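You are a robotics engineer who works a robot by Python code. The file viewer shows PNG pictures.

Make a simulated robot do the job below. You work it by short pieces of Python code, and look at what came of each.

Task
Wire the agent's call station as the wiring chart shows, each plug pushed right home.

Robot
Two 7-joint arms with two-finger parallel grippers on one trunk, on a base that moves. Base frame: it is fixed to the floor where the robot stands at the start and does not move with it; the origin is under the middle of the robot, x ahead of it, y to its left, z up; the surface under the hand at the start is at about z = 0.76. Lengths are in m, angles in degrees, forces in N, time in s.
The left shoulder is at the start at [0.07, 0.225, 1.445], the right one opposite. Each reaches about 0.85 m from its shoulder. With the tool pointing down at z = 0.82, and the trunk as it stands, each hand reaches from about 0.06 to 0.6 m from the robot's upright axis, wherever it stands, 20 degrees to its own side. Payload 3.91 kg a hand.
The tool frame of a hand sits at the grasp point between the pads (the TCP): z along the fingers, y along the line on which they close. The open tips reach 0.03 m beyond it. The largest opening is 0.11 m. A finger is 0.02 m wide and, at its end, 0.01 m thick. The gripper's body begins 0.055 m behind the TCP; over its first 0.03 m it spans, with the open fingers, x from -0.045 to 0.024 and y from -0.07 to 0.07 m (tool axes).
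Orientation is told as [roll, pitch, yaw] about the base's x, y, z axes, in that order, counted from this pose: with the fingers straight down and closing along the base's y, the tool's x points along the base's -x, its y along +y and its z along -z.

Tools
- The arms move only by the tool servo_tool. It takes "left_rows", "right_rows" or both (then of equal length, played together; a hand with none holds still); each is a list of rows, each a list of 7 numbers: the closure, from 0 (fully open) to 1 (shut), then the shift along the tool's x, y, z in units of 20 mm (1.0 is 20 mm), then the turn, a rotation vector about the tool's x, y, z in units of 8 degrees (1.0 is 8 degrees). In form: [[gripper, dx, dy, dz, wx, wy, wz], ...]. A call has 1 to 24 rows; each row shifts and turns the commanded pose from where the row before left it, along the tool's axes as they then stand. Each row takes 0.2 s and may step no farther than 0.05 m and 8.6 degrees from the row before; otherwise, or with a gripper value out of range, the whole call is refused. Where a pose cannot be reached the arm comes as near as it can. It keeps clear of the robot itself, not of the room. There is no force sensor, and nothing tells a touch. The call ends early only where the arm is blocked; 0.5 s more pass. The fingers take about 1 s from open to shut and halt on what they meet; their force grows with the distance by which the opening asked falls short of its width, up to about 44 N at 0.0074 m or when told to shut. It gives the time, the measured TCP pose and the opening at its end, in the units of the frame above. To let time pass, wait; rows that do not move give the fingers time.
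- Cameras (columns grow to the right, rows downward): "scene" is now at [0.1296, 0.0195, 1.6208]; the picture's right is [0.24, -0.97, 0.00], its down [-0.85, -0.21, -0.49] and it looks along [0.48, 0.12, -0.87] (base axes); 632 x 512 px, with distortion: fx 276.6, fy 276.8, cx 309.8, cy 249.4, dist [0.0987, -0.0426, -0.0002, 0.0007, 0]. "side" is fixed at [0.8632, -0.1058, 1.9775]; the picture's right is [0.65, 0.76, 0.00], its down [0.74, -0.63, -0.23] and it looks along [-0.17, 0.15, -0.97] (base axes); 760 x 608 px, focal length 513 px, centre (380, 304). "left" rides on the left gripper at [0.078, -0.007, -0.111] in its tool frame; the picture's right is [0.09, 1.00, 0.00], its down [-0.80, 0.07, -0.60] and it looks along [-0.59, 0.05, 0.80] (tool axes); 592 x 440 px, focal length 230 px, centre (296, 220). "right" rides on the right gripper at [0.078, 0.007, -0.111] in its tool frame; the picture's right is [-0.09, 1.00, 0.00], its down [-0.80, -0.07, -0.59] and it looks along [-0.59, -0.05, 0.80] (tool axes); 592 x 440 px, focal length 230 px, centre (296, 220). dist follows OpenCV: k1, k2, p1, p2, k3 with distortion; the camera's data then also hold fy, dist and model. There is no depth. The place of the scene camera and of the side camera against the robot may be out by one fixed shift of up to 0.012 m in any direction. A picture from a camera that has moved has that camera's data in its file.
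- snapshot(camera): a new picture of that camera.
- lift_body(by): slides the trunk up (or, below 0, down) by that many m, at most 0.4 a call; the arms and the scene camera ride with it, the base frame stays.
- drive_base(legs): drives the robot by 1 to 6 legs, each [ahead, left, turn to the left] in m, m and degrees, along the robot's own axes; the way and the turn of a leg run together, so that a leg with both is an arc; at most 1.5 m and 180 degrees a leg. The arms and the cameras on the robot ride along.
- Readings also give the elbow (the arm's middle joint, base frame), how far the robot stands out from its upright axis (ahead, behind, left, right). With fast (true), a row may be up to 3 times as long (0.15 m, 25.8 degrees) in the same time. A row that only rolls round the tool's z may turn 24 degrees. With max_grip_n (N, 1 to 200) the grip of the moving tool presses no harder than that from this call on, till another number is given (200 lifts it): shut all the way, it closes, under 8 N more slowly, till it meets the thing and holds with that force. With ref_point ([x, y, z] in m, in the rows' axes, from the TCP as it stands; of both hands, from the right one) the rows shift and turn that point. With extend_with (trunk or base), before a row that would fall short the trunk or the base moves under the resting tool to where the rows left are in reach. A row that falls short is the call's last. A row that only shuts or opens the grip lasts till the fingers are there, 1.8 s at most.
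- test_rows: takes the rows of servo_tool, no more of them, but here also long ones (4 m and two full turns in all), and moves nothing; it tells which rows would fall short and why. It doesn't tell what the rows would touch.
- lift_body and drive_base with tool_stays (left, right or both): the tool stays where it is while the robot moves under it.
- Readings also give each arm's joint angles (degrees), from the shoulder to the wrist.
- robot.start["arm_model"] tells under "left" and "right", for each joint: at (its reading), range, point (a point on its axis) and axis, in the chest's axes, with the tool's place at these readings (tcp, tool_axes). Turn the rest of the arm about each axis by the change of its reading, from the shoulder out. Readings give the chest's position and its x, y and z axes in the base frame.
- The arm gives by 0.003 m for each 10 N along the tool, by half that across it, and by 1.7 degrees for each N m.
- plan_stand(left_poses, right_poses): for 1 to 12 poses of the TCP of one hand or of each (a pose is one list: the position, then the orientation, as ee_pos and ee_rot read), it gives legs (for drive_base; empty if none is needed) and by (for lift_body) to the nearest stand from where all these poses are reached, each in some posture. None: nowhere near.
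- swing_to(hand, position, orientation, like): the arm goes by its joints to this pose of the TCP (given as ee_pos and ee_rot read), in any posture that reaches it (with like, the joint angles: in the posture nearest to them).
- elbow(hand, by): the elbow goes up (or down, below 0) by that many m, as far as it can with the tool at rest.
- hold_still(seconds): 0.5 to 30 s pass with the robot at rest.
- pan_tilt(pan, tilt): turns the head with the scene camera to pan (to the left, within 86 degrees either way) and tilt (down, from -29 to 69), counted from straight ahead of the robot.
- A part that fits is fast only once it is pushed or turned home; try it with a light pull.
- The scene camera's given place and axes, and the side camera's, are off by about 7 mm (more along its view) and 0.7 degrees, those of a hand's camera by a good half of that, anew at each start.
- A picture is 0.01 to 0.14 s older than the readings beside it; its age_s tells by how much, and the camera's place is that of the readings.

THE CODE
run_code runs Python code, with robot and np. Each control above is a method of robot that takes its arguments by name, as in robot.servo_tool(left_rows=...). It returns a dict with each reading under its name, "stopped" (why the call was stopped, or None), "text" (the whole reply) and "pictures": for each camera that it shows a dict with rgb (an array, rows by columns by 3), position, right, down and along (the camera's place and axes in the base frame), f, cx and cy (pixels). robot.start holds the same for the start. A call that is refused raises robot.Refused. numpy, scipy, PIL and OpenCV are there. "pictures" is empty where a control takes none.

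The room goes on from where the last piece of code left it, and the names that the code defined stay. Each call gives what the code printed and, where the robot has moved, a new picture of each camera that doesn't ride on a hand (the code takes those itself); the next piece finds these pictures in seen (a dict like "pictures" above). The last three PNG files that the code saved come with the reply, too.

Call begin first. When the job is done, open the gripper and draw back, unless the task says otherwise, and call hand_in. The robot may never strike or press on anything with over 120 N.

Request:
begin()

```text
The code runs in /workdir/runs/start0.
time_s: 0.0
left_ee_pos: [0.4549, 0.2342, 1.0808]
left_ee_rot: [-0.1, 0.2, 0.0]
left_gripper_width: 0.1101
left_joint angles: [77.3, 51.2, -91.9, 100.9, -79.7, -10.1, 138.9]
left_elbow: [0.2702, 0.4461, 1.4009]
right_ee_pos: [0.4259, -0.1243, 1.0195]
right_ee_rot: [-0.1, 0.1, 0.0]
right_gripper_width: 0.1099
right_joint angles: [-2.2, -4.5, -8.9, 105.0, -19.9, -104.3, 28.1]
right_elbow: [0.078, -0.199, 1.1472]
trunk travel left (down, up): [-0.94, 0.0]
robot x, y, heading: [0.001, 0.0031, -0.1]
stands out: [0.524, 0.265, 0.516, 0.283]
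chest position: [0.0051, 0.0018, 1.445]
chest axes: [[1.0, 0.0, -0.0035], [0.0, 1.0, -0.001], [0.0035, 0.001, 1.0]]
head pan, tilt: [13.6, 60.4]
at 0 s; pictures: scene, side
```

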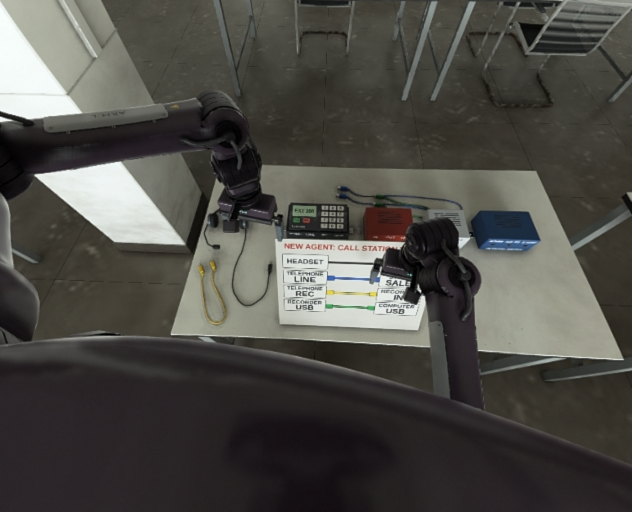

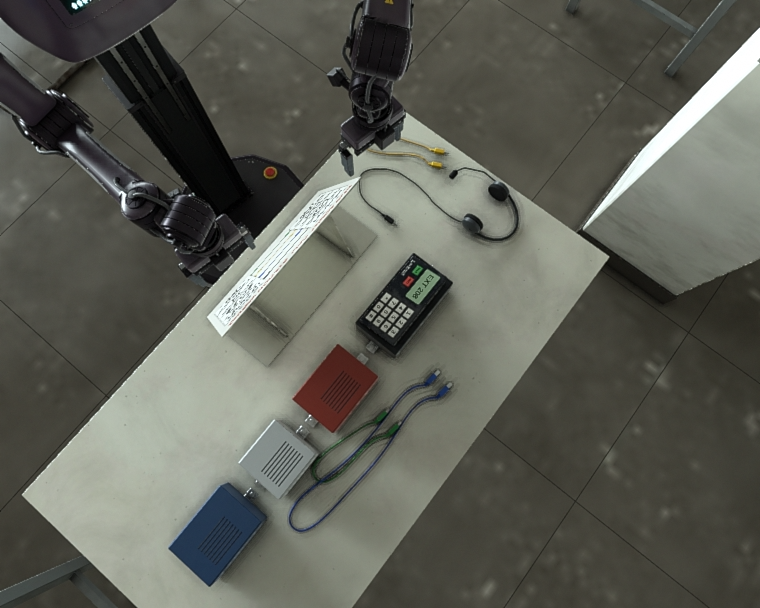

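```python
import numpy as np, cv2
from PIL import Image
print(robot.start.keys())
print(robot.start['arm_model'])
for k,v in robot.start['pictures'].items():
    print(k,{a:(b if a!='rgb' else b.shape) for a,b in v.items()})
def save(p,name,box=None,s=1):
    im=Image.fromarray(p['rgb'] if isinstance(p,dict) else p)
    if box: im=im.crop(box)
    if s!=1: im=im.resize((int(im.width*s),int(im.height*s)),Image.LANCZOS)
    im.save(name)
save(robot.start['pictures']['scene'],'a.png',(160,150,560,350),3.5)
l=robot.snapshot(camera='left'); r=robot.snapshot(camera='right')
print(l.keys()); print({a:(b if a!='rgb' else b.shape) for a,b in l['pictures']['left'].items()})
save(l['pictures']['left'],'b.png',s=2); save(r['pictures']['right'],'c.png',s=2)
```

```text
dict_keys(['stopped', 'text', 'time_s', 'left_ee_pos', 'left_ee_rot', 'left_gripper_width', 'left_joint angles', 'left_elbow', 'right_ee_pos', 'right_ee_rot', 'right_gripper_width', 'right_joint angles', 'right_elbow', 'trunk travel left (down, up)', 'robot x, y, heading', 'stands out', 'chest position', 'chest axes', 'head pan, tilt', 'pictures', 'arm_model'])
{'left': {'at': [77.3, 51.22, -91.9, 100.9, -79.75, -10.1, 138.92], 'range': [[-66.0, 170.0], [-23.0, 147.0], [-147.0, 147.0], [2.0, 144.0], [-84.0, 84.0], [-115.0, 115.0], [-172.0, 172.0]], 'point': [[0.065, 0.1535, 0.0006], [0.065, 0.2235, 0.0006], [0.12, 0.2937, -0.0115], [0.2635, 0.445, -0.0438], [0.4563, 0.2408, -0.0963], [0.4468, 0.2322, -0.1703], [0.4471, 0.2323, -0.2253]], 'axis': [[0.0, -1.0, -0.001], [0.2164, -0.001, 0.9763], [-0.6114, -0.7797, 0.1347], [-0.2414, 0.0217, -0.9702], [-0.7429, -0.6474, 0.1704], [-0.6574, 0.7536, -0.003], [-0.0058, -0.001, 1.0]], 'slides': [False, False, False, False, False, False, False], 'tcp': [0.4479, 0.2324, -0.3602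], 'tool_axes': [[-1.0, -0.0004, -0.0058], [-0.0004, 1.0, 0.001], [0.0058, 0.001, -1.0]]}, 'right': {'at': [-2.16, -4.51, -8.92, 105.02, -19.9, -104.27, 28.09], 'range': [[-66.0, 170.0], [-23.0, 147.0], [-147.0, 147.0], [2.0, 144.0], [-84.0, 84.0], [-115.0, 115.0], [-172.0, 172.0]], 'point': [[0.065, -0.1565, 0.0003], [0.065, -0.2265, 0.0002], [0.0619, -0.2193, -0.0895], [0.0745, -0.1995, -0.2991], [0.3534, -0.1604, -0.2508], [0.4174, -0.1262, -0.2319], [0.4177, -0.1262, -0.2869]], 'axis': [[0.0, -1.0, -0.001], [-0.9994, 0.0, 0.0341], [-0.034, 0.0797, -0.9962], [0.1523, -0.9848, -0.084], [0.2231, 0.117, -0.9677], [0.4709, -0.8822, 0.0019], [0.0059, 0.001, -1.0]], 'slides': [False, False, False, False, False, False, False], 'tcp': [0.4185, -0.126, -0.4219], 'tool_axes': [[-1.0, -0.0001, -0.0059], [-0.0001, 1.0, 0.001], [0.0059, 0.001, -1.0]]}}
scene {'position': array([0.1296, 0.0195, 1.6208]), 'right': array([ 2.352e-01, -9.719e-01,  2.000e-04]), 'down': array([-0.8471, -0.2051, -0.4902]), 'along': array([ 0.4765,  0.1152, -0.8716]), 'f': 276.6, 'cx': 309.8, 'cy': 249.4, 'fy': 276.8, 'dist': array([ 0.0987, -0.0426, -0.0002,  0.0007,  0.    ]), 'model': 'radial', 'age_s': 0.027, 'rgb': (512, 632, 3)}
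right {'position': array([ 0.3467, -0.1168,  1.1324]), 'right': array([ 0.0867,  0.9962, -0.0019]), 'down': array([ 0.8025, -0.0687,  0.5926]), 'along': array([ 0.5902, -0.0528, -0.8055]), 'f': 230.3, 'cx': 296.0, 'cy': 220.0, 'age_s': 0.015, 'rgb': (440, 592, 3)}
left {'position': array([0.377 , 0.2264, 1.1922]), 'right': array([-8.850e-02,  9.961e-01, -1.000e-04]), 'down': array([0.8015, 0.0713, 0.5938]), 'along': array([ 0.5915,  0.0525, -0.8046]), 'f': 230.3, 'cx': 296.0, 'cy': 220.0, 'age_s': 0.026, 'rgb': (440, 592, 3)}
side {'position': array([ 0.8632, -0.1058,  1.9775]), 'right': array([0.6499, 0.76  , 0.    ]), 'down': array([ 0.7397, -0.6325, -0.2297]), 'along': array([-0.1746,  0.1493, -0.9733]), 'f': 513.2, 'cx': 380.0, 'cy': 304.0, 'age_s': 0.014, 'rgb': (608, 760, 3)}
dict_keys(['stopped', 'text', 'taken', 'pictures'])
{'position': array([0.377 , 0.2264, 1.1922]), 'right': array([-8.850e-02,  9.961e-01, -1.000e-04]), 'down': array([0.8015, 0.0713, 0.5938]), 'along': array([ 0.5915,  0.0525, -0.8046]), 'f': 230.3, 'cx': 296.0, 'cy': 220.0, 'age_s': 0.026, 'rgb': (440, 592, 3)}
at 0 s; pictures: a.png, b.png, c.png
```

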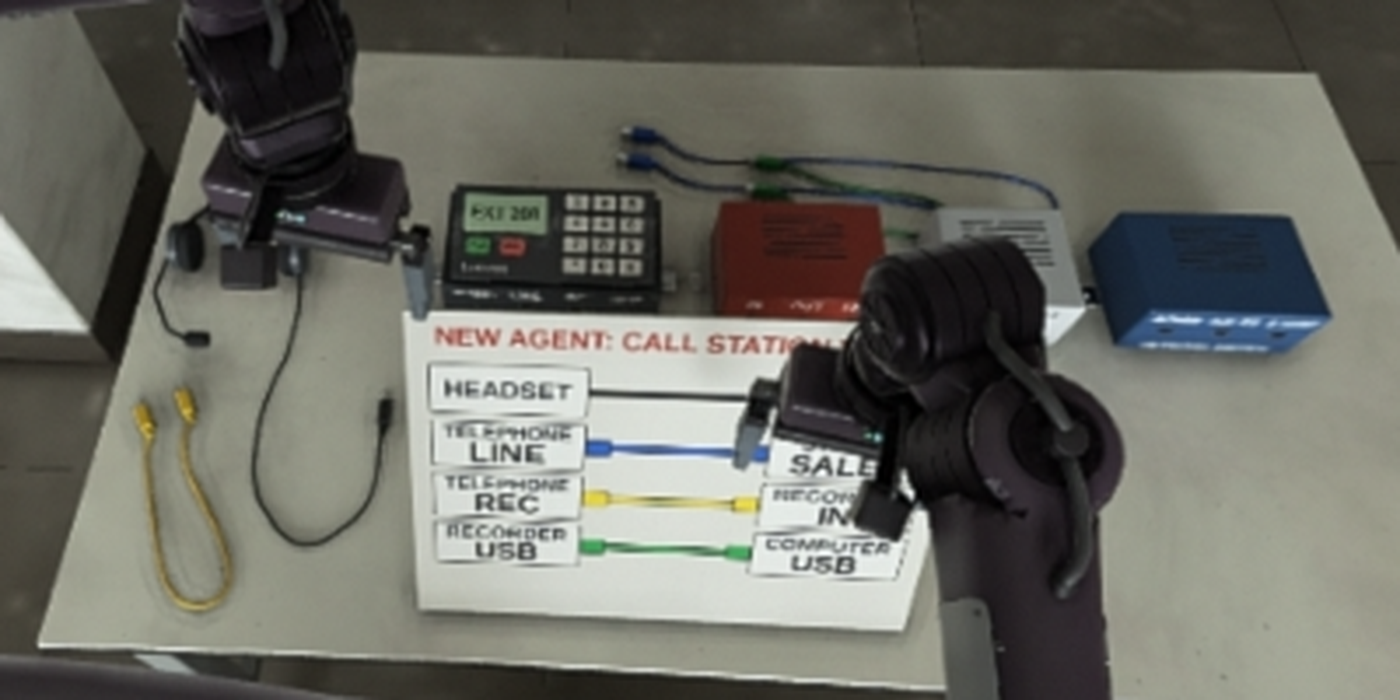

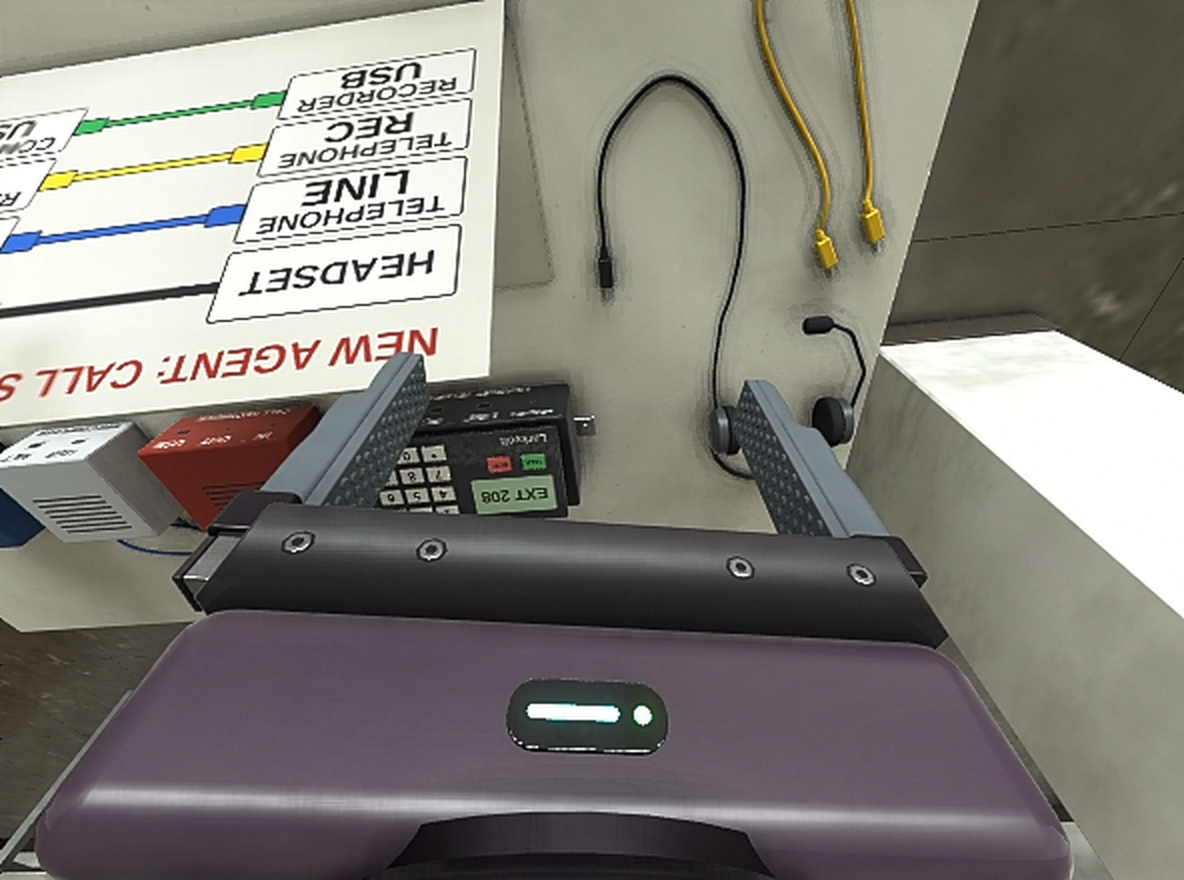

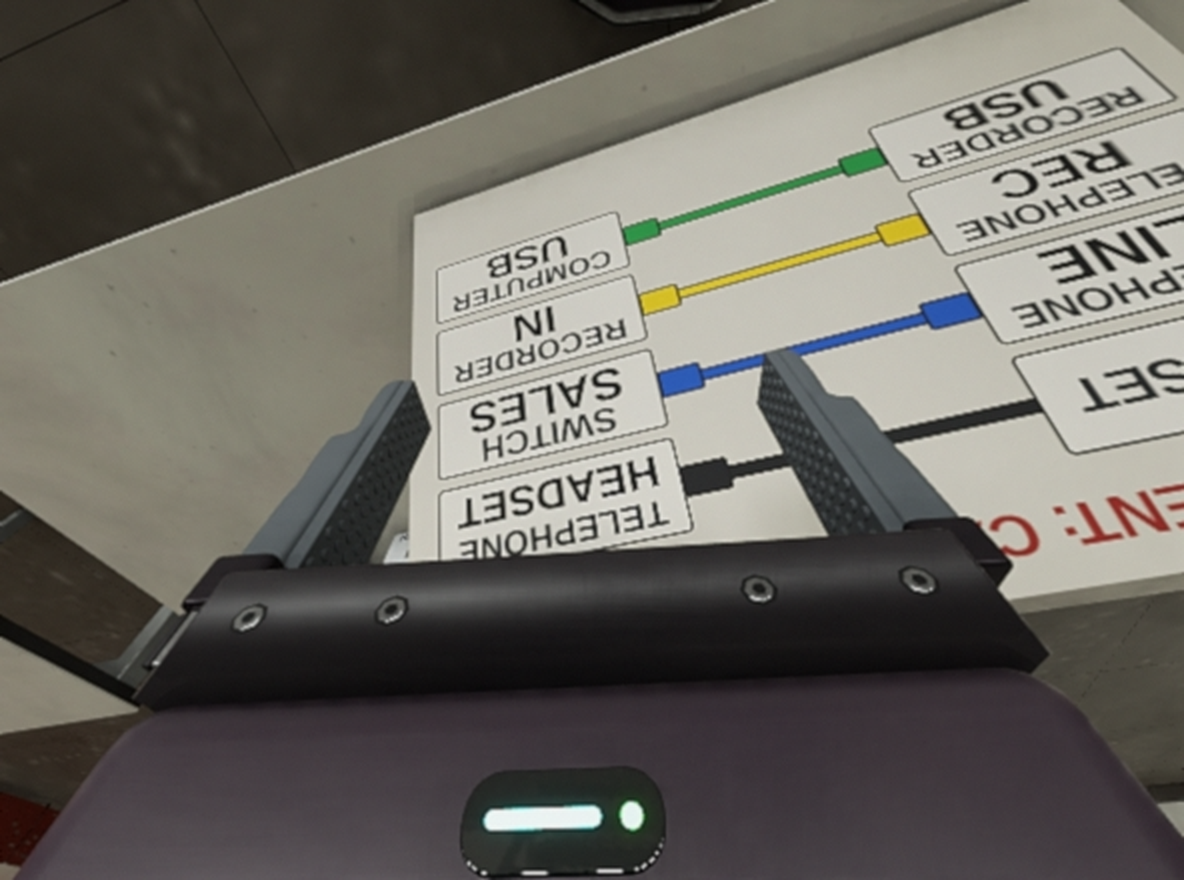

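```python
from scipy.spatial.transform import Rotation as Rot
np.set_printoptions(precision=4,suppress=True)
def ray(p,u,v):
    fy=p.get('fy',p['f'])
    if 'dist' in p:
        K=np.array([[p['f'],0,p['cx']],[0,fy,p['cy']],[0,0,1.]])
        x,y=cv2.undistortPoints(np.array([[[u,v]]],float),K,np.array(p['dist'],float))[0,0]
    else: x,y=(u-p['cx'])/p['f'],(v-p['cy'])/fy
    d=np.array(p['along'])+x*np.array(p['right'])+y*np.array(p['down'])
    return np.array(p['position']),d/np.linalg.norm(d)
def onz(p,u,v,z):
    o,d=ray(p,u,v); return o+d*(z-o[2])/d[2]
def proj(p,X):
    X=np.array(X,float)-p['position']
    c=np.array([X@p['right'],X@p['down'],X@p['along']])
    x,y=c[0]/c[2],c[1]/c[2]
    if 'dist' in p:
        k1,k2,p1,p2,k3=p['dist']; r2=x*x+y*y; f=1+k1*r2+k2*r2*r2+k3*r2**3
        x,y=x*f+2*p1*x*y+p2*(r2+2*x*x), y*f+p1*(r2+2*y*y)+2*p2*x*y
    return np.array([p['cx']+p['f']*x,p['cy']+p.get('fy',p['f'])*y])
def tri(obs):
    A=np.zeros((3,3));b=np.zeros(3)
    for p,u,v in obs:
        o,d=ray(p,u,v); M=np.eye(3)-np.outer(d,d); A+=M; b+=M@o
    X=np.linalg.solve(A,b)
    return X,[ (proj(p,X)-[u,v]).round(1) for p,u,v in obs]
S0=robot.start['pictures']['side']; C0=robot.start['pictures']['scene']; L0=robot.start['pictures']['left']; R0=robot.start['pictures']['right']
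def ortho(p,z,x0,x1,y0,y1,res=0.001,grid=0.05):
    # image: up = +x, left = +y
    xs=np.arange(x1,x0,-res); ys=np.arange(y1,y0,-res)
    X,Y=np.meshgrid(xs,ys,indexing='ij')
    P=np.stack([X,Y,np.full_like(X,z)],-1)-p['position']
    c0,c1,c2=P@p['right'],P@p['down'],P@p['along']
    x,y=c0/c2,c1/c2
    if 'dist' in p:
        k1,k2,p1,p2,k3=p['dist']; r2=x*x+y*y; f=1+k1*r2+k2*r2*r2
        x,y=x*f,y*f
    u=(p['cx']+p['f']*x).astype(np.float32); v=(p['cy']+p.get('fy',p['f'])*y).astype(np.float32)
    u[c2<=0]=-10
    im=cv2.remap(p['rgb'],u,v,cv2.INTER_CUBIC)
    im=np.ascontiguousarray(im)
    if grid:
        ov=im.copy()
        for gx in np.arange(np.ceil(x0/grid)*grid,x1,grid):
            r=int(round((x1-gx)/res)); cv2.line(ov,(0,r),(im.shape[1],r),(0,255,255),1)
            cv2.putText(im,'%.2f'%gx,(2,r-2),0,0.45,(255,0,255),1); cv2.putText(ov,'%.2f'%gx,(2,r-2),0,0.45,(255,0,255),1)
        for gy in np.arange(np.ceil(y0/grid)*grid,y1,grid):
            c=int(round((y1-gy)/res)); cv2.line(ov,(c,0),(c,im.shape[0]),(0,255,255),1)
            cv2.putText(im,'%.2f'%gy,(c+2,12),0,0.45,(255,0,255),1); cv2.putText(ov,'%.2f'%gy,(c+2,12),0,0.45,(255,0,255),1)
        im=cv2.addWeighted(im,0.75,ov,0.25,0)
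    return im
save(ortho(S0,0.76,0.2,1.05,-0.75,0.55,0.001),'a.png')
save(S0,'b.png',(160,220,480,600),3.5)
save(S0,'c.png',(200,120,540,380),3.5)
```

```text
at 0 s; pictures: a.png, b.png, c.png
```

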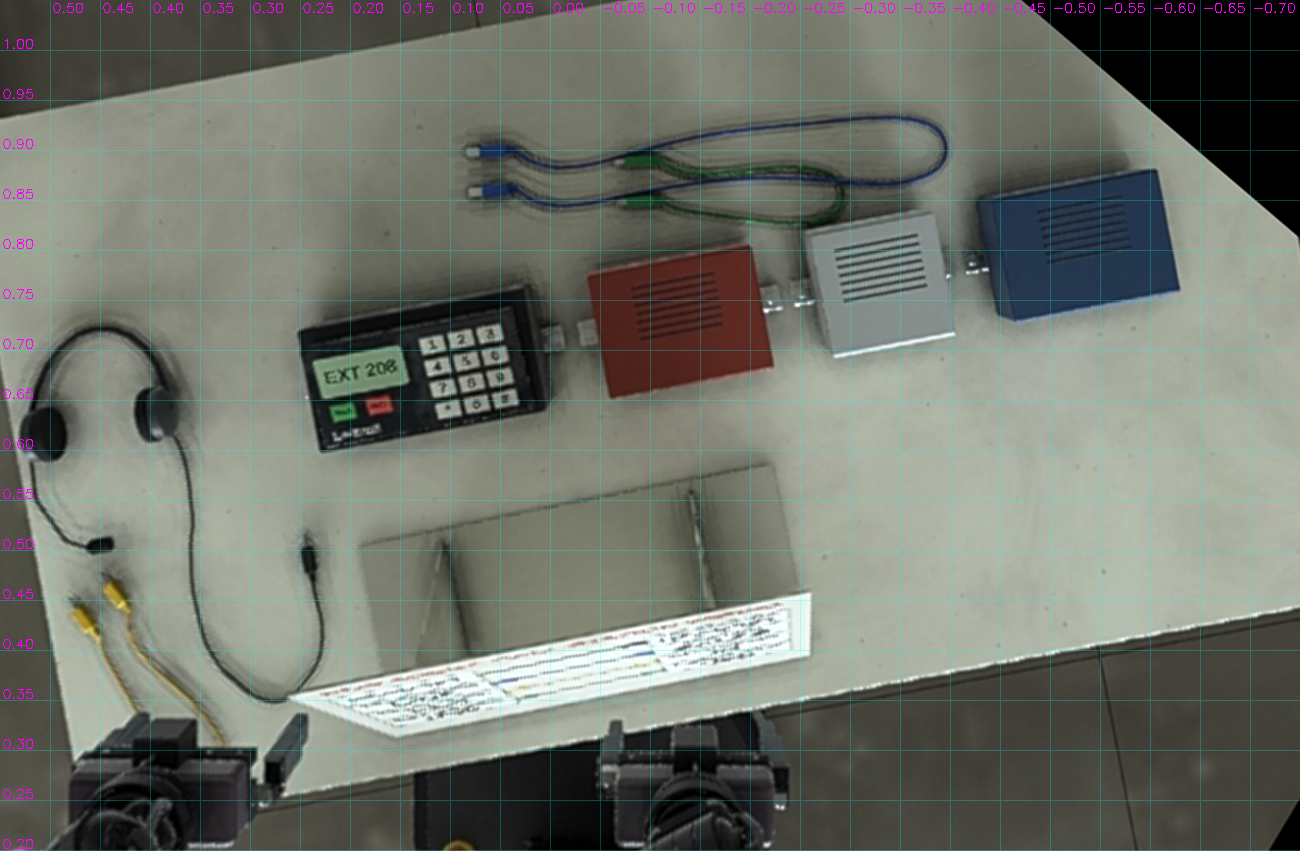

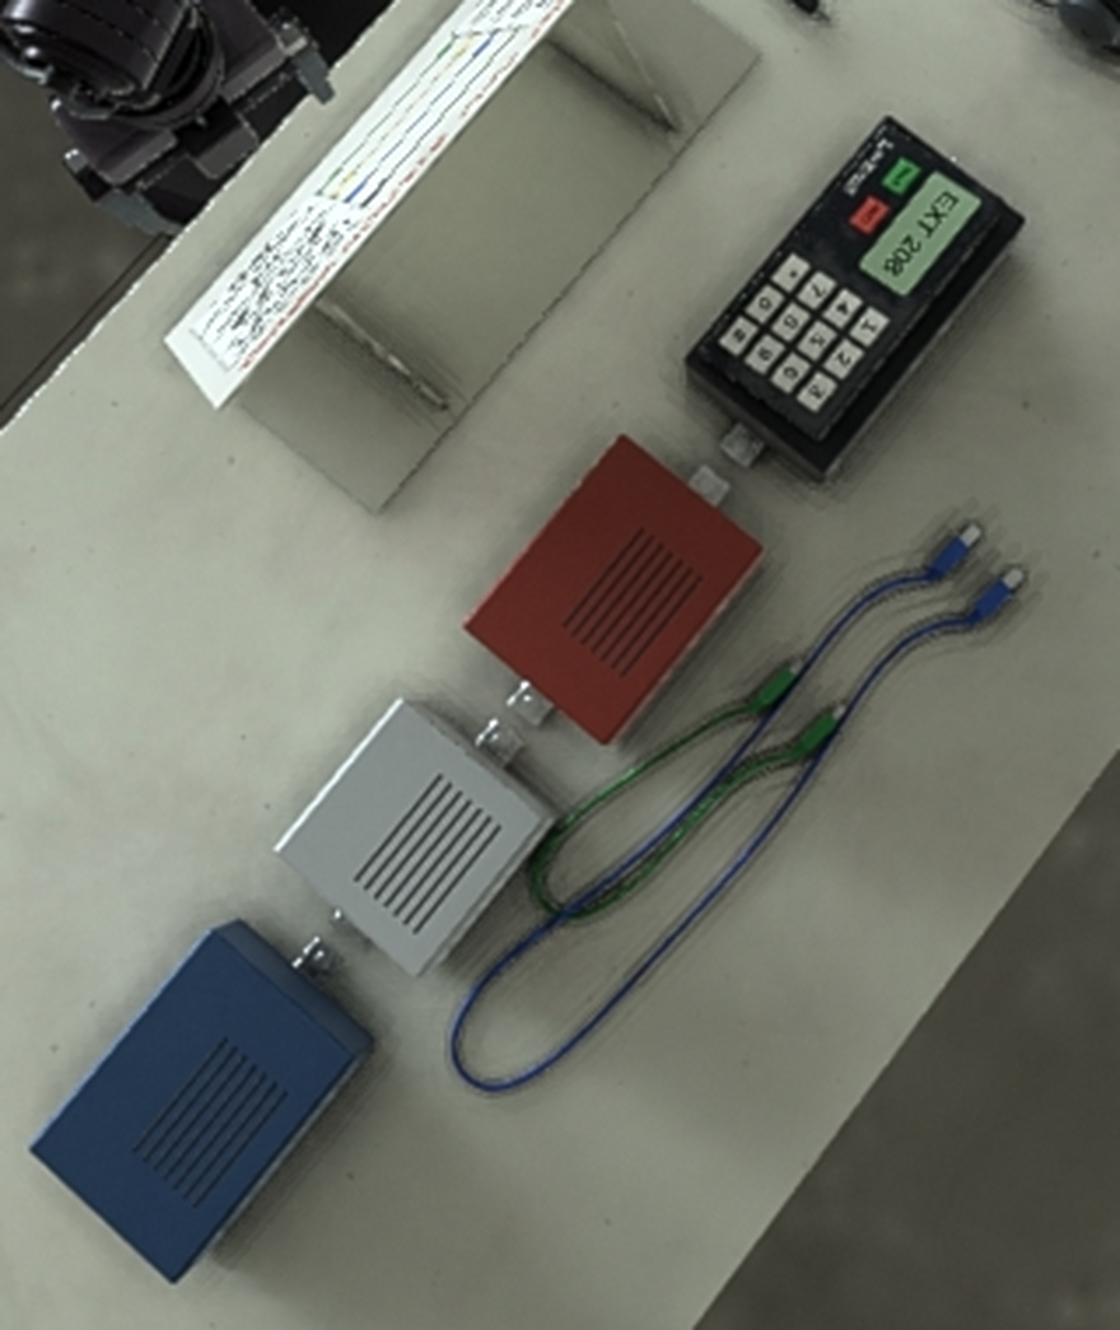

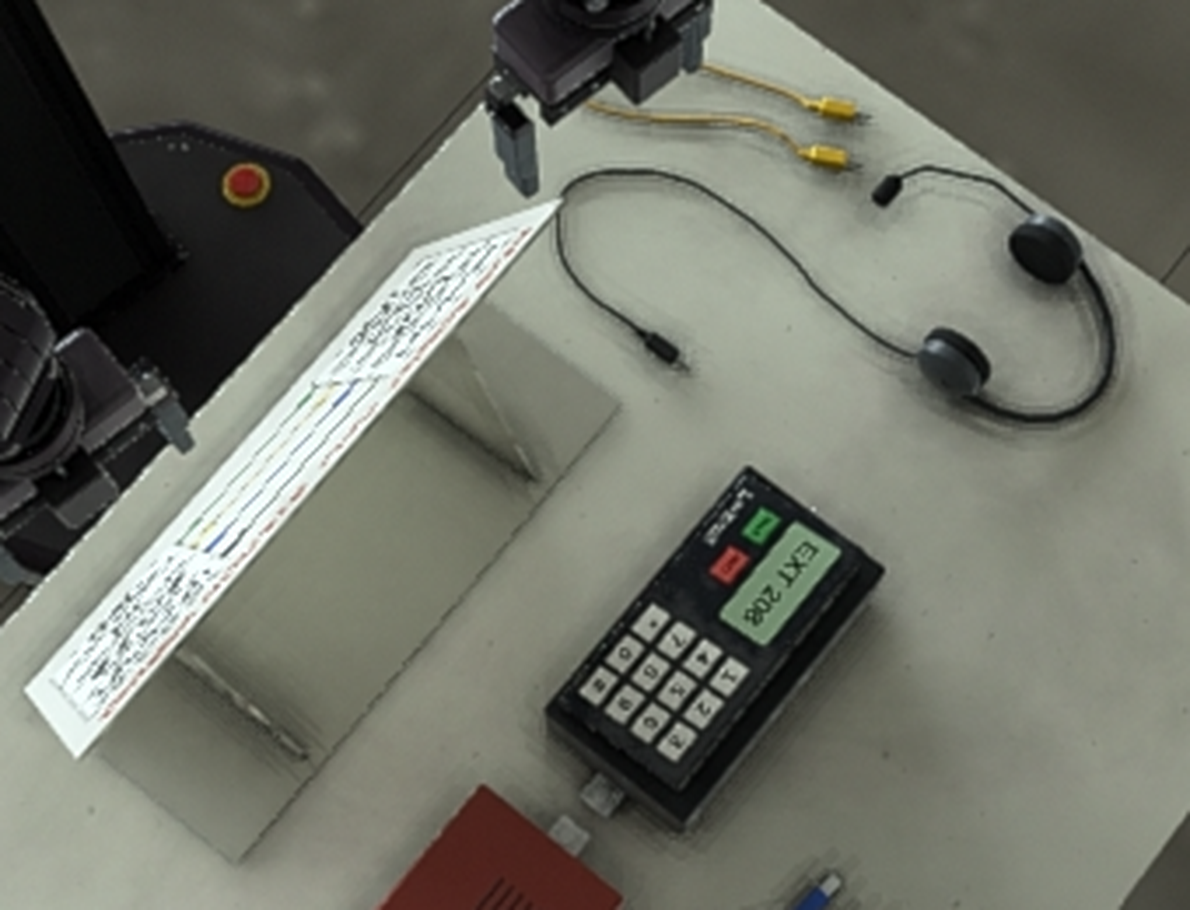

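```python
def c0(u,v): return (C0,160+u/3.5-0.36,150+v/3.5-0.36)
def sb(u,v): return (S0,160+u/3.5-0.36,220+v/3.5-0.36)
def sc(u,v): return (S0,200+u/3.5-0.36,120+v/3.5-0.36)
def l0(u,v): return (L0,u/2-.25,v/2-.25)
def r0(u,v): return (R0,u/2-.25,v/2-.25)
print('chart TL',tri([c0(403,311),sc(562,199),l0(489,376)]))
print('chart BL',tri([c0(420,609),sc(416,249),l0(505,-2)]))
print('chart BR',tri([c0(905,630),sc(25,690),r0(415,214)]))
print('table FL',tri([c0(40,647),(S0,407,114)]))
print('table far R', onz(C0,*c0(1318,73)[1:],0.76), 'near R',tri([(C0,623,359),(S0,22,495)]))
print('red top back-left',tri([c0(722,202),sb(763,547)]))
print('red top back-right',tri([c0(879,206),sb(608,743)]))
print('red top front-left',tri([c0(718,289),sb(622,436),l0(218,452)][:2]))
print('blue top back-right',tri([c0(1290,216),sb(175,1282)]))
print('blue top front-right',tri([c0(1333,316),sb(31,1147)]))
print('blue top front-left',tri([c0(1143,308),sb(213,929)]))
print('blue plug1',tri([c0(645,133),sb(993,600)]))
print('hs plug',tri([c0(385,410),sc(660,347),l0(605,272)]))
print('y plug',tri([c0(186,403),sc(827,157),l0(825,250)]))
print('y plug2',tri([c0(144,417),sc(835,109),l0(873,226)]))
print('ph green key',tri([c0(477,246),sc(762,525),l0(533,461)]))
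```

```text
chart TL (array([0.4664, 0.1888, 1.0257]), [array([ 1.1, -0.3]), array([ 3. , -1.4]), array([-4.7, -5. ])])
chart BL (array([0.3221, 0.1591, 0.766 ]), [array([0.6, 0.1]), array([2.8, 0.1]), array([-2.9, -5.2])])
chart BR (array([ 0.4018, -0.2515,  0.7698]), [array([1.6, 1.2]), array([ 2.5, -1.1]), array([-0.6,  1.2])])
table FL (array([0.2347, 0.5356, 0.6291]), [array([-0.4, -0.1]), array([-0.3,  0.4])])
table far R [ 1.1675 -0.6652  0.76  ] near R (array([ 0.4627, -0.805 ,  0.7622]), [array([3.8, 1.3]), array([ 4.2, -1. ])])
red top back-left (array([ 0.7791, -0.0352,  0.8249]), [array([1.4, 0.4]), array([ 1.9, -1.3])])
red top back-right (array([ 0.809 , -0.1881,  0.826 ]), [array([1.2, 0.3]), array([ 1.8, -1. ])])
red top front-left (array([ 0.6675, -0.0522,  0.832 ]), [array([3.3, 1. ]), array([ 4.3, -2.8])])
blue top back-right (array([ 0.8819, -0.5699,  0.828 ]), [array([2.5, 0.4]), array([ 3.3, -1.6])])
blue top front-right (array([ 0.7684, -0.5907,  0.8305]), [array([2.7, 0.5]), array([ 3.4, -1.4])])
blue top front-left (array([ 0.7401, -0.4342,  0.8285]), [array([3.4, 0.7]), array([ 4.4, -2. ])])
blue plug1 (array([0.9008, 0.061 , 0.7709]), [array([1.1, 0.4]), array([ 1.7, -1.2])])
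hs plug (array([0.4953, 0.2444, 0.7744]), [array([0.9, 0.1]), array([ 2.5, -1.4]), array([-2. , -1.8])])
y plug (array([0.46  , 0.4332, 0.7736]), [array([ 0.9, -0.4]), array([ 1.3, -1.2]), array([-0.9, -1.8])])
y plug2 (array([0.4363, 0.4627, 0.7781]), [array([ 1.1, -0.6]), array([ 1.6, -1.4]), array([-1. , -2.6])])
ph green key (array([0.6552, 0.1916, 0.8479]), [array([ 1. , -0.4]), array([ 2.2, -1.5]), array([-1.3, -1.8])])
at 0 s; pictures: none, as the robot has not moved
```

```python
import time
RD=np.diag([-1.,1,-1])
def R_of(rpy): return Rot.from_euler('xyz',rpy,degrees=True).as_matrix()@RD
def rpy_of(R): return Rot.from_matrix(R@RD).as_euler('xyz',degrees=True)
ST={'r':robot.start}
GR={'left':0.0,'right':0.0}
def upd(r):
    if 'left_ee_pos' in r: ST['r']=r
    if r.get('stopped'): print('STOPPED:',r['stopped'])
    return r
def pose(h):
    r=ST['r']; return np.array(r[h+'_ee_pos']),R_of(r[h+'_ee_rot'])
TH=np.radians(11.0)
U=np.array([np.cos(TH),np.sin(TH),0]); V=np.array([-np.sin(TH),np.cos(TH),0]); Z=np.array([0,0,1.])
def W(u,v,z): return u*U+v*V+z*Z
def T(X): X=np.array(X); return np.array([X@U,X@V,X[2]])
AM=robot.start['arm_model']
def fk(h,q,r=None,chest=None):
    m=AM[h]; pts=[np.array(p) for p in m['point']]; ax=[np.array(a)/np.linalg.norm(a) for a in m['axis']]
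    R=np.eye(3); t=np.zeros(3); out=[]; axs=[]
    for i in range(7):
        out.append(R@pts[i]+t); axs.append(R@ax[i])
        Ri=Rot.from_rotvec(ax[i]*np.radians(q[i]-m['at'][i])).as_matrix()
        t=t+R@(pts[i]-Ri@pts[i]); R=R@Ri
    out.append(R@np.array(m['tcp'])+t); Rt=R@np.array(m['tool_axes']).T
    if chest is None:
        r=r or ST['r']; A=np.array(r['chest axes']).T; c=np.array(r['chest position'])
    else: c,A=chest
    return np.array(out)@A.T+c, A@Rt
for h in ('left','right'):
    P,R=fk(h,robot.start[h+'_joint angles']); print(h,P,rpy_of(R))
def mkrows(p0,R0_,p1,R1,g,step=0.03,ang=7.0,n=None):
    rv=Rot.from_matrix(R0_.T@R1).as_rotvec()
    d=p1-p0
    if n is None: n=max(1,int(np.ceil(max(np.linalg.norm(d)/step,np.degrees(np.linalg.norm(rv))/ang))))
    rows=[];R=R0_.copy(); dR=Rot.from_rotvec(rv/n).as_matrix()
    for i in range(n):
        rows.append([float(g)]+list(map(float,R.T@d/n/0.02))+list(map(float,np.degrees(rv/n)/8)))
        R=R@dR
    return rows
print(T([0.4664,0.1888,1.0257]),T([0.3221,0.1591,0.766]),T([0.4018,-0.2515,0.77]),T([0.4627,-0.805,0.76]))
for z in (0.2,0.25,0.3,0.35): print(z,onz(S0,270,173,z),onz(S0,252,196,z),onz(S0,200,212,z),onz(S0,253,154,z),onz(S0,303,185,z))
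save(S0,'a.png',(0,0,380,300),3)
p=W(0.62,0.0,0.80)
print(robot.plan_stand(left_poses=[list(p)+[0,0,11]]))
print(robot.plan_stand(right_poses=[[0.90,0.06,0.775,0,0,101]]))
print(robot.plan_stand(left_poses=[[0.90,0.06,0.775,0,0,101]]))
```

```text
left [[0.0701 0.1553 1.4452]
 [0.0701 0.2253 1.4451]
 [0.1251 0.2955 1.4328]
 [0.2685 0.4467 1.3998]
 [0.4611 0.2424 1.3469]
 [0.4513 0.2336 1.2729]
 [0.4515 0.2336 1.2179]
 [0.4519 0.2335 1.083 ]] [-0.0415 -0.1641 -0.0077]
right [[ 0.0701 -0.1547  1.4452]
 [ 0.0701 -0.2247  1.4452]
 [ 0.0666 -0.2176  1.3555]
 [ 0.0783 -0.1981  1.1458]
 [ 0.3575 -0.159   1.1928]
 [ 0.4216 -0.1248  1.2114]
 [ 0.4216 -0.1249  1.1564]
 [ 0.4217 -0.1249  1.0214]] [-0.0279 -0.0498 -0.0221]
[0.4939 0.0963 1.0257] [0.3465 0.0947 0.766 ] [ 0.3464 -0.3235  0.77  ] [ 0.3006 -0.8785  0.76  ]
0.2 [-0.1137  0.1815  0.2   ] [-0.083   0.0726  0.2   ] [-0.1573 -0.1132  0.2   ] [-0.2189  0.1808  0.2   ] [0.0061 0.2457 0.2   ]
0.25 [-0.0863  0.1734  0.25  ] [-0.0564  0.0676  0.25  ] [-0.1286 -0.113   0.25  ] [-0.1884  0.1727  0.25  ] [0.0302 0.2358 0.25  ]
0.3 [-0.0588  0.1654  0.3   ] [-0.0297  0.0626  0.3   ] [-0.0999 -0.1128  0.3   ] [-0.158   0.1647  0.3   ] [0.0543 0.2259 0.3   ]
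0.35 [-0.0313  0.1573  0.35  ] [-0.0031  0.0576  0.35  ] [-0.0712 -0.1126  0.35  ] [-0.1275  0.1566  0.35  ] [0.0784 0.216  0.35  ]
{'stopped': None, 'text': 'legs: [[0.075, -0.075, 0.0]]\nby: -0.2', 'legs': [[0.075, -0.075, 0.0]], 'by': -0.2, 'pictures': {}}
{'stopped': None, 'text': 'legs: [[0.3, 0.075, 0.0], [0.0, 0.0, 30.0]]\nby: -0.2', 'legs': [[0.3, 0.075, 0.0], [0.0, 0.0, 30.0]], 'by': -0.2, 'pictures': {}}
{'stopped': None, 'text': 'legs: [[0.375, -0.225, 0.0]]\nby: -0.2', 'legs': [[0.375, -0.225, 0.0]], 'by': -0.2, 'pictures': {}}
at 0 s; pictures: scene, side, a.png
```

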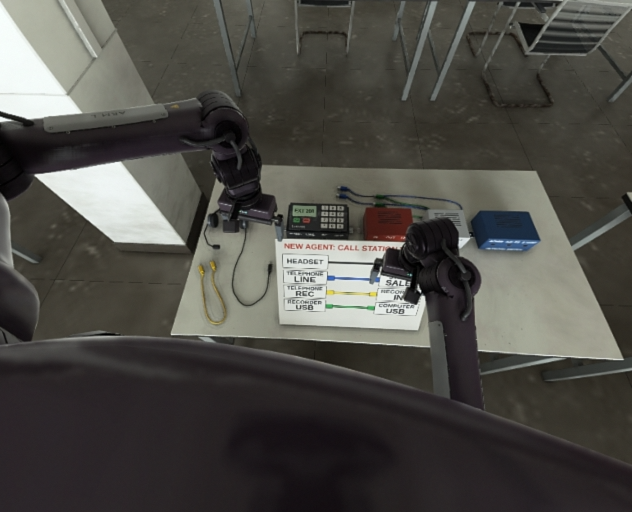

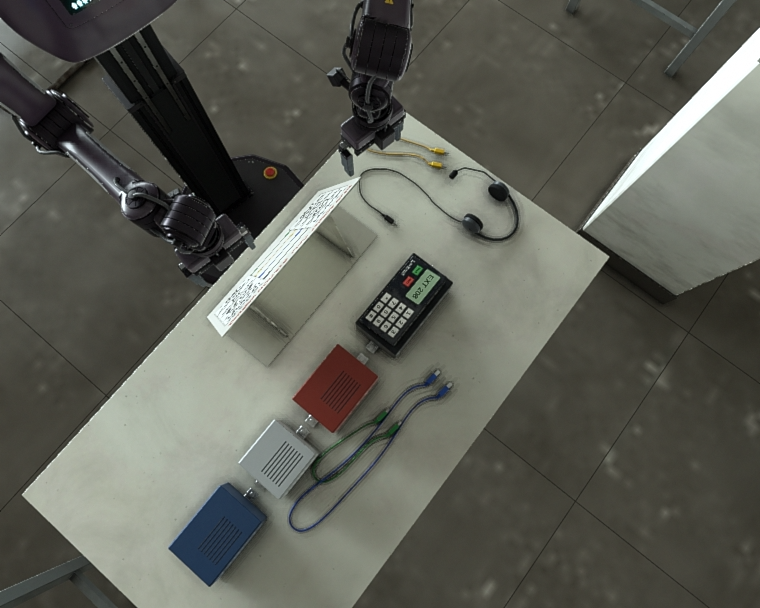

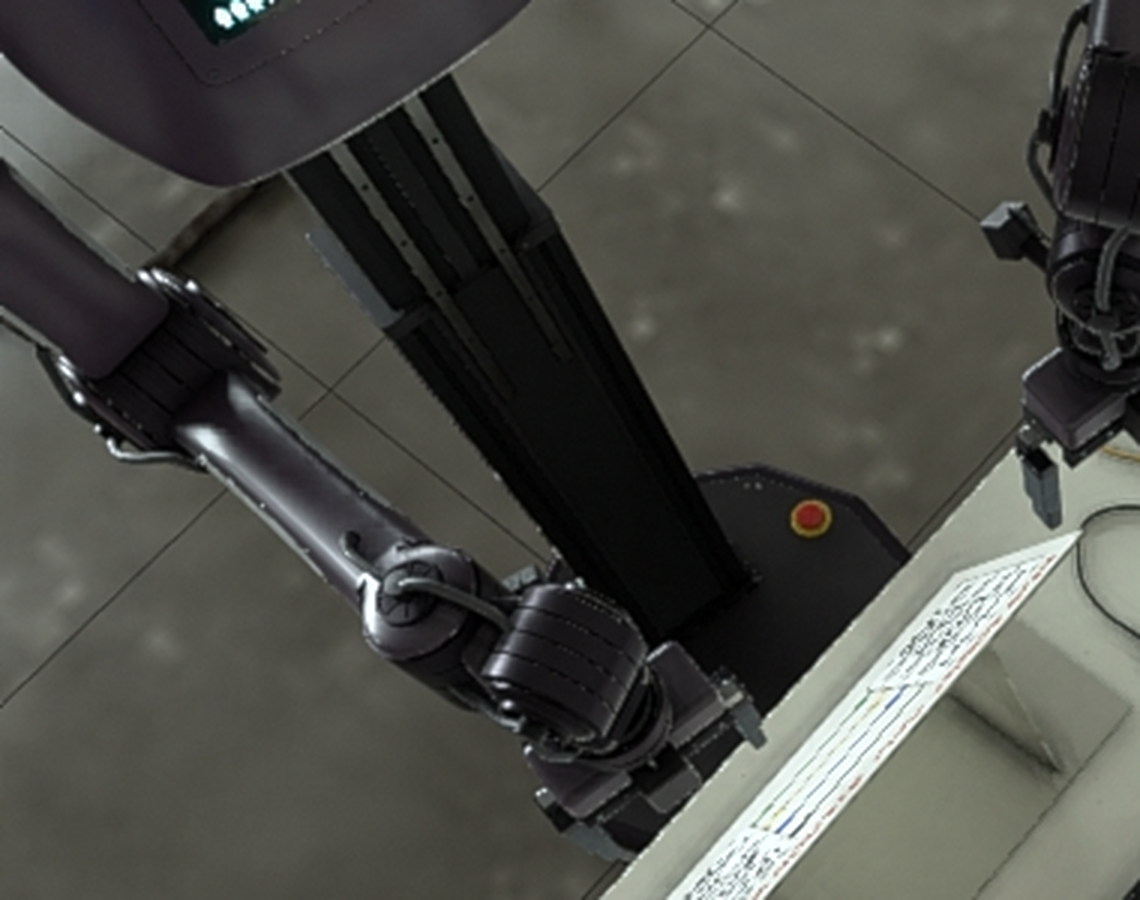

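```python
def segdist(a,b,c,d,n=25):
    s=np.linspace(0,1,n)[:,None]; A=a+(b-a)*s
    e=d-c; t=np.clip(((A-c)@e)/(e@e),0,1)[:,None]
    return np.linalg.norm(A-(c+t*e),axis=1).min()
CH=(W(0.494,0.10,1.028),W(0.494,-0.328,1.028))
def clear(h,q=None,chest=None):
    P,R=fk(h,q if q is not None else ST['r'][h+'_joint angles'],chest=chest)
    cam=P[7]+R@np.array([0.078,0,-0.111])
    return dict(up=round(segdist(P[1],P[3],*CH),3),fore=round(segdist(P[3],P[5],*CH),3),hand=round(segdist(P[5],P[7],*CH),3),cam=round(segdist(cam,cam+1e-6,*CH),3))
def show(h):
    r=ST['r']; p,R=pose(h)
    print(h,'uvz',T(p),'rot',r[h+'_ee_rot'],'w',r[h+'_gripper_width'],'q',r[h+'_joint angles'],'elb',T(r[h+'_elbow']),clear(h),'t',r['time_s'])
def servo(h,rows,**k):
    r=None
    for i in range(0,len(rows),24):
        r=upd(robot.servo_tool(**{h+'_rows':rows[i:i+24]},**k))
        if r.get('stopped'): break
    return r
def go(h,p=None,rpy=None,R=None,g=None,step=0.03,ang=7.0,quiet=False,n=None,**k):
    p0,R0_=pose(h)
    if g is not None: GR[h]=g
    R1=R if R is not None else (R_of(rpy) if rpy is not None else R0_)
    p1=np.array(p,float) if p is not None else p0
    r=servo(h,mkrows(p0,R0_,p1,R1,GR[h],step,ang,n),**k)
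    if not quiet: show(h)
    return r
def test(h,p,rpy):
    p0,R0_=pose(h); rows=mkrows(p0,R0_,np.array(p),R_of(rpy),GR[h],0.05,8.5)
    if len(rows)>24: rows=mkrows(p0,R0_,np.array(p),R_of(rpy),GR[h],n=24)
    print(robot.test_rows(**{h+'_rows':rows})['text'])
def snap(c): return robot.snapshot(camera=c)['pictures'][c]
r=go('right',[0.40,-0.20,1.15],[0,0,0]); print(r['text']); print(r['pictures'].keys())
r=go('left',[0.42,0.25,1.15],[0,0,0])
r=upd(robot.elbow(hand='right',by=0.2)); print(r['text']); show('right')
```

```text
right uvz [ 0.3912 -0.2039  1.022 ] rot [-0.1, 0.1, 0.0] w 0.1099 q [-2.5, -4.6, -8.8, 105.6, -19.9, -104.6, 27.9] elb [ 0.0398 -0.2071  1.1448] {'up': np.float64(0.471), 'fore': np.float64(0.213), 'hand': np.float64(0.106), 'cam': np.float64(0.211)} t 1.5
time_s: 1.5
left_ee_pos: [0.4548, 0.2345, 1.0808]
left_ee_rot: [-0.1, 0.2, 0.0]
left_gripper_width: 0.1101
left_joint angles: [77.3, 51.3, -91.9, 100.9, -79.8, -10.0, 138.8]
left_elbow: [0.2662, 0.4461, 1.4018]
right_ee_pos: [0.4229, -0.1255, 1.022]
right_ee_rot: [-0.1, 0.1, 0.0]
right_gripper_width: 0.1099
right_joint angles: [-2.5, -4.6, -8.8, 105.6, -19.9, -104.6, 27.9]
right_elbow: [0.0786, -0.1957, 1.1448]
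right hand out of reach, approached as far as the arm can: row 1 (row 1: the arm would meet the robot's body; short by 0.025 m and 0.0 degrees)
right joints allow a turn about the tool's z of: [200.0, 0.0]
trunk travel left (down, up): [-0.94, 0.0]
robot x, y, heading: [0.001, 0.0031, -0.1]
stands out: [0.524, 0.265, 0.517, 0.283]
chest position: [0.0051, 0.0018, 1.445]
chest axes: [[1.0, 0.0, -0.0035], [0.0, 1.0, -0.001], [0.0035, 0.001, 1.0]]
head pan, tilt: [13.6, 60.4]
dict_keys([])
left uvz [0.4614 0.1653 1.1503] rot [-0.1, 0.2, 0.0] w 0.1101 q [100.0, 58.1, -107.8, 115.1, -79.2, 0.8, 146.3] elb [0.3315 0.4156 1.4695] {'up': np.float64(0.551), 'fore': np.float64(0.323), 'hand': np.float64(0.145), 'cam': np.float64(0.273)} t 2.7
time_s: 3.2
left_ee_pos: [0.4197, 0.2504, 1.1507]
left_ee_rot: [0.0, -0.3, 0.0]
left_gripper_width: 0.1101
left_joint angles: [99.9, 58.3, -107.8, 115.6, -79.1, 0.3, 146.6]
left_elbow: [0.2432, 0.4676, 1.4698]
right_ee_pos: [0.4236, -0.1247, 1.0217]
right_ee_rot: [-0.1, 0.1, 0.0]
right_gripper_width: 0.1099
right_joint angles: [-2.3, -4.6, -8.7, 105.4, -20.0, -104.6, 27.9]
right_elbow: [0.0813, -0.1986, 1.1459]
right hand out of reach, approached as far as the arm can: row 1
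trunk travel left (down, up): [-0.94, 0.0]
robot x, y, heading: [0.001, 0.0031, -0.1]
stands out: [0.475, 0.265, 0.545, 0.283]
chest position: [0.0045, 0.0024, 1.4451]
chest axes: [[1.0, 0.0, -0.0031], [0.0, 1.0, -0.0011], [0.0031, 0.0011, 1.0]]
head pan, tilt: [13.6, 60.4]
right uvz [ 0.392  -0.2032  1.0217] rot [-0.1, 0.1, 0.0] w 0.1099 q [-2.3, -4.6, -8.7, 105.4, -20.0, -104.6, 27.9] elb [ 0.0419 -0.2105  1.1459] {'up': np.float64(0.471), 'fore': np.float64(0.213), 'hand': np.float64(0.105), 'cam': np.float64(0.21)} t 3.2
at 3 s; pictures: scene, side
```

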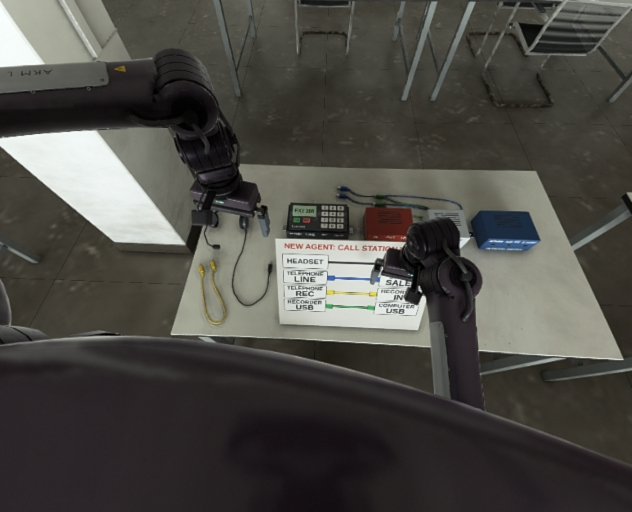

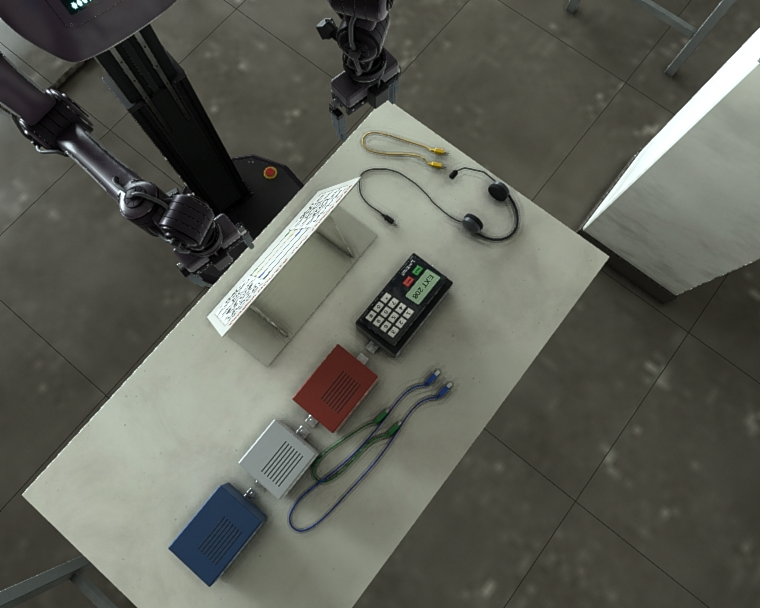

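```python
from scipy.optimize import least_squares
def ik(h,p,R,q0,chest=None,w=0.002,elb=None):
    lo,hi=np.array(AM[h]['range']).T
    q0=np.clip(np.array(q0,float),lo+1e-3,hi-1e-3)
    def f(q):
        P,Rt=fk(h,q,chest=chest)
        e=np.r_[(P[7]-p)*100,Rot.from_matrix(R.T@Rt).as_rotvec()*20,(q-q0)*w]
        return e
    s=least_squares(f,q0,bounds=(lo,hi))
    P,Rt=fk(h,s.x,chest=chest)
    return s.x,np.linalg.norm(P[7]-p),np.degrees(Rot.from_matrix(R.T@Rt).magnitude())
ql=ST['r']['left_joint angles']
import itertools
for sg in itertools.product((1,-1),repeat=4):
    q=np.array(ql)*[1,1,sg[0],1,sg[1],sg[2],sg[3]]
    P,R=fk('right',np.array(q)); 
    if np.linalg.norm(P[7]-[0.42,-0.25,1.15])<0.03: print(sg,P[7],rpy_of(R))
test('right',[0.40,-0.36,1.04],[0,0,0])
```

```text
(1, 1, 1, 1) [ 0.416  -0.2471  1.1518] [-0.0026 -0.4587 -0.038 ]
(1, 1, 1, -1) [ 0.4161 -0.2472  1.1518] [  0.4206  -0.1831 -66.8387]
(1, 1, -1, 1) [ 0.4177 -0.2482  1.1519] [-0.3329 -0.9596 -0.0365]
(1, 1, -1, -1) [ 0.4177 -0.2483  1.1519] [  0.7509  -0.684  -66.8438]
right hand would fall short: row 1, 2, 3, 4, 5 (row 1: the arm would meet the robot's body; short by 0.024 m and 0.0 degrees; another posture of the arm reaches the last pose; with extend_with the robot looks for a place from which the rows are in reach)
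at 3 s; pictures: scene, side
```

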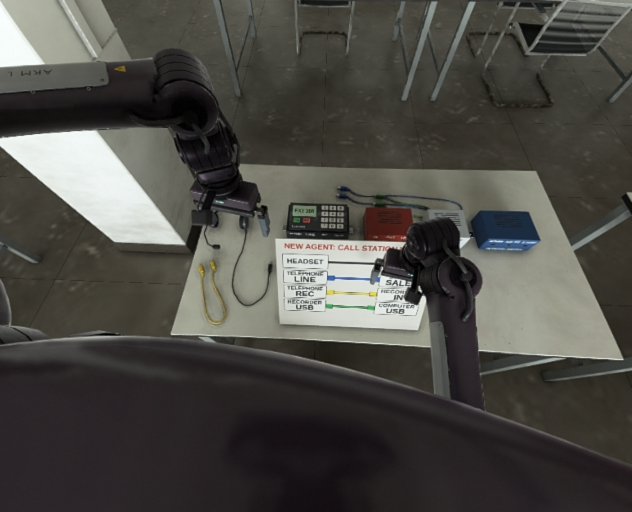

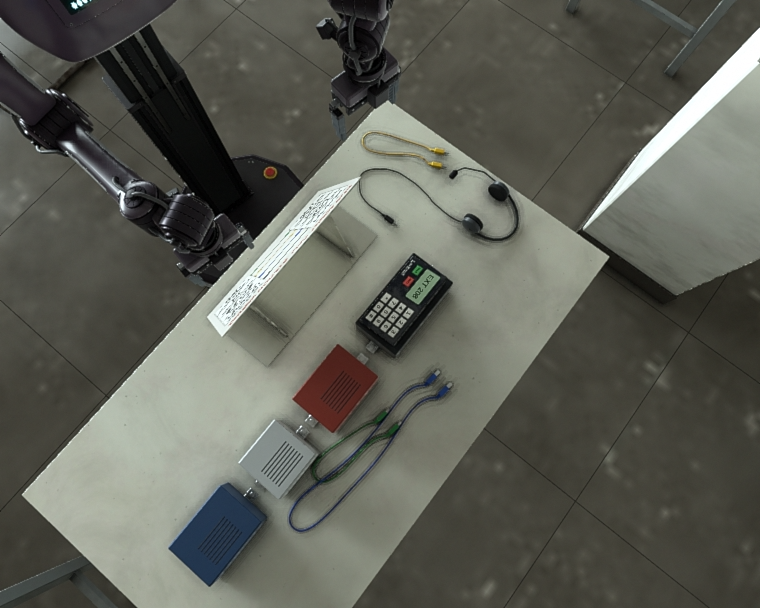

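```python
q0=np.array(ST['r']['right_joint angles'])
q1,e,a=ik('right',np.array([0.40,-0.30,1.15]),R_of([0,0,0]),ql); print(q1,e,a)
for s in np.linspace(0,1,11):
    q=q0+(q1-q0)*s; P,R=fk('right',q); print(round(s,1),T(P[7]),T(P[7]+0.03*R[:,2]),rpy_of(R).round(0),{k:float(v) for k,v in clear('right',q).items()})
print(onz(S0,40,85,0),onz(S0,80,62,0))
```

```text
[ 100.9482   68.2054 -109.0983  116.829   -80.242    -0.3711  137.9203] 1.3381660616475016e-06 0.0005341401253987605
0.0 [ 0.3891 -0.2034  1.0235] [ 0.3892 -0.2034  0.9935] [-0. -0.  0.] {'up': 0.471, 'fore': 0.213, 'hand': 0.105, 'cam': 0.21}
0.1 [ 0.4729 -0.181   1.091 ] [ 0.4833 -0.1831  1.063 ] [ -3. -21.   6.] {'up': 0.428, 'fore': 0.256, 'hand': 0.066, 'cam': 0.192}
0.2 [ 0.522  -0.1446  1.1531] [ 0.54   -0.1458  1.1291] [ -5. -37.  15.] {'up': 0.394, 'fore': 0.287, 'hand': 0.128, 'cam': 0.195}
0.3 [ 0.5406 -0.108   1.1935] [ 0.5626 -0.1063  1.1732] [ -9. -47.  27.] {'up': 0.374, 'fore': 0.304, 'hand': 0.172, 'cam': 0.203}
0.4 [ 0.5385 -0.0863  1.2064] [ 0.5614 -0.0814  1.1876] [-12. -50.  39.] {'up': 0.375, 'fore': 0.313, 'hand': 0.184, 'cam': 0.206}
0.5 [ 0.5253 -0.0906  1.1964] [ 0.5469 -0.0837  1.1768] [-13. -48.  46.] {'up': 0.396, 'fore': 0.311, 'hand': 0.171, 'cam': 0.205}
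0.6 [ 0.506  -0.1244  1.1753] [ 0.525  -0.1177  1.1531] [-11. -41.  47.] {'up': 0.434, 'fore': 0.308, 'hand': 0.148, 'cam': 0.207}
0.7 [ 0.4799 -0.1826  1.1553] [ 0.4954 -0.1779  1.1301] [ -7. -32.  41.] {'up': 0.481, 'fore': 0.308, 'hand': 0.128, 'cam': 0.221}
0.8 [ 0.4436 -0.253   1.1442] [ 0.4546 -0.251   1.1164] [ -3. -22.  31.] {'up': 0.531, 'fore': 0.316, 'hand': 0.127, 'cam': 0.248}
0.9 [ 0.3948 -0.3204  1.1435] [ 0.4004 -0.3204  1.114 ] [ -1. -11.  17.] {'up': 0.577, 'fore': 0.331, 'hand': 0.152, 'cam': 0.287}
1.0 [ 0.3354 -0.3708  1.15  ] [ 0.3354 -0.3708  1.12  ] [-0.  0. -0.] {'up': 0.608, 'fore': 0.353, 'hand': 0.205, 'cam': 0.332}
[-1.2172 -0.2963 -0.    ] [-1.2019 -0.0983  0.    ]
at 3 s; pictures: none, as the robot has not moved
```

```python
r=upd(robot.drive_base(legs=[[-0.2,0,0]])); print(r['robot x, y, heading'])
r=upd(robot.swing_to(hand='right',position=[0.17,-0.30,1.16],orientation=[0,0,0],like=[float(x) for x in q1])); print(r['text']); show('right')
```

```text
[-0.2055, -0.0001, -0.0]
time_s: 10.4
left_ee_pos: [0.2197, 0.2475, 1.1508]
left_ee_rot: [0.0, -0.3, 0.1]
left_gripper_width: 0.1101
left_joint angles: [101.0, 58.2, -109.0, 115.7, -78.6, 0.7, 146.8]
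left_elbow: [0.041, 0.4687, 1.4699]
right_ee_pos: [0.1706, -0.3007, 1.1594]
right_ee_rot: [0.0, 0.0, -0.1]
right_gripper_width: 0.1099
right_joint angles: [107.8, 72.7, -113.9, 125.0, -81.3, 0.2, 141.2]
right_elbow: [-0.0274, -0.5076, 1.4685]
trunk travel left (down, up): [-0.94, 0.0]
robot x, y, heading: [-0.2053, -0.0001, -0.0]
stands out: [0.472, 0.265, 0.543, 0.579]
chest position: [-0.1941, -0.0009, 1.4441]
chest axes: [[1.0, -0.0015, -0.0035], [0.0015, 1.0, 0.0003], [0.0035, -0.0003, 1.0]]
head pan, tilt: [13.6, 60.4]
right uvz [ 0.1101 -0.3277  1.1594] rot [0.0, 0.0, -0.1] w 0.1099 q [107.8, 72.7, -113.9, 125.0, -81.3, 0.2, 141.2] elb [-0.1238 -0.493   1.4685] {'up': np.float64(0.769), 'fore': np.float64(0.505), 'hand': np.float64(0.409), 'cam': np.float64(0.524)} t 10.4
at 10 s; pictures: scene, side
```

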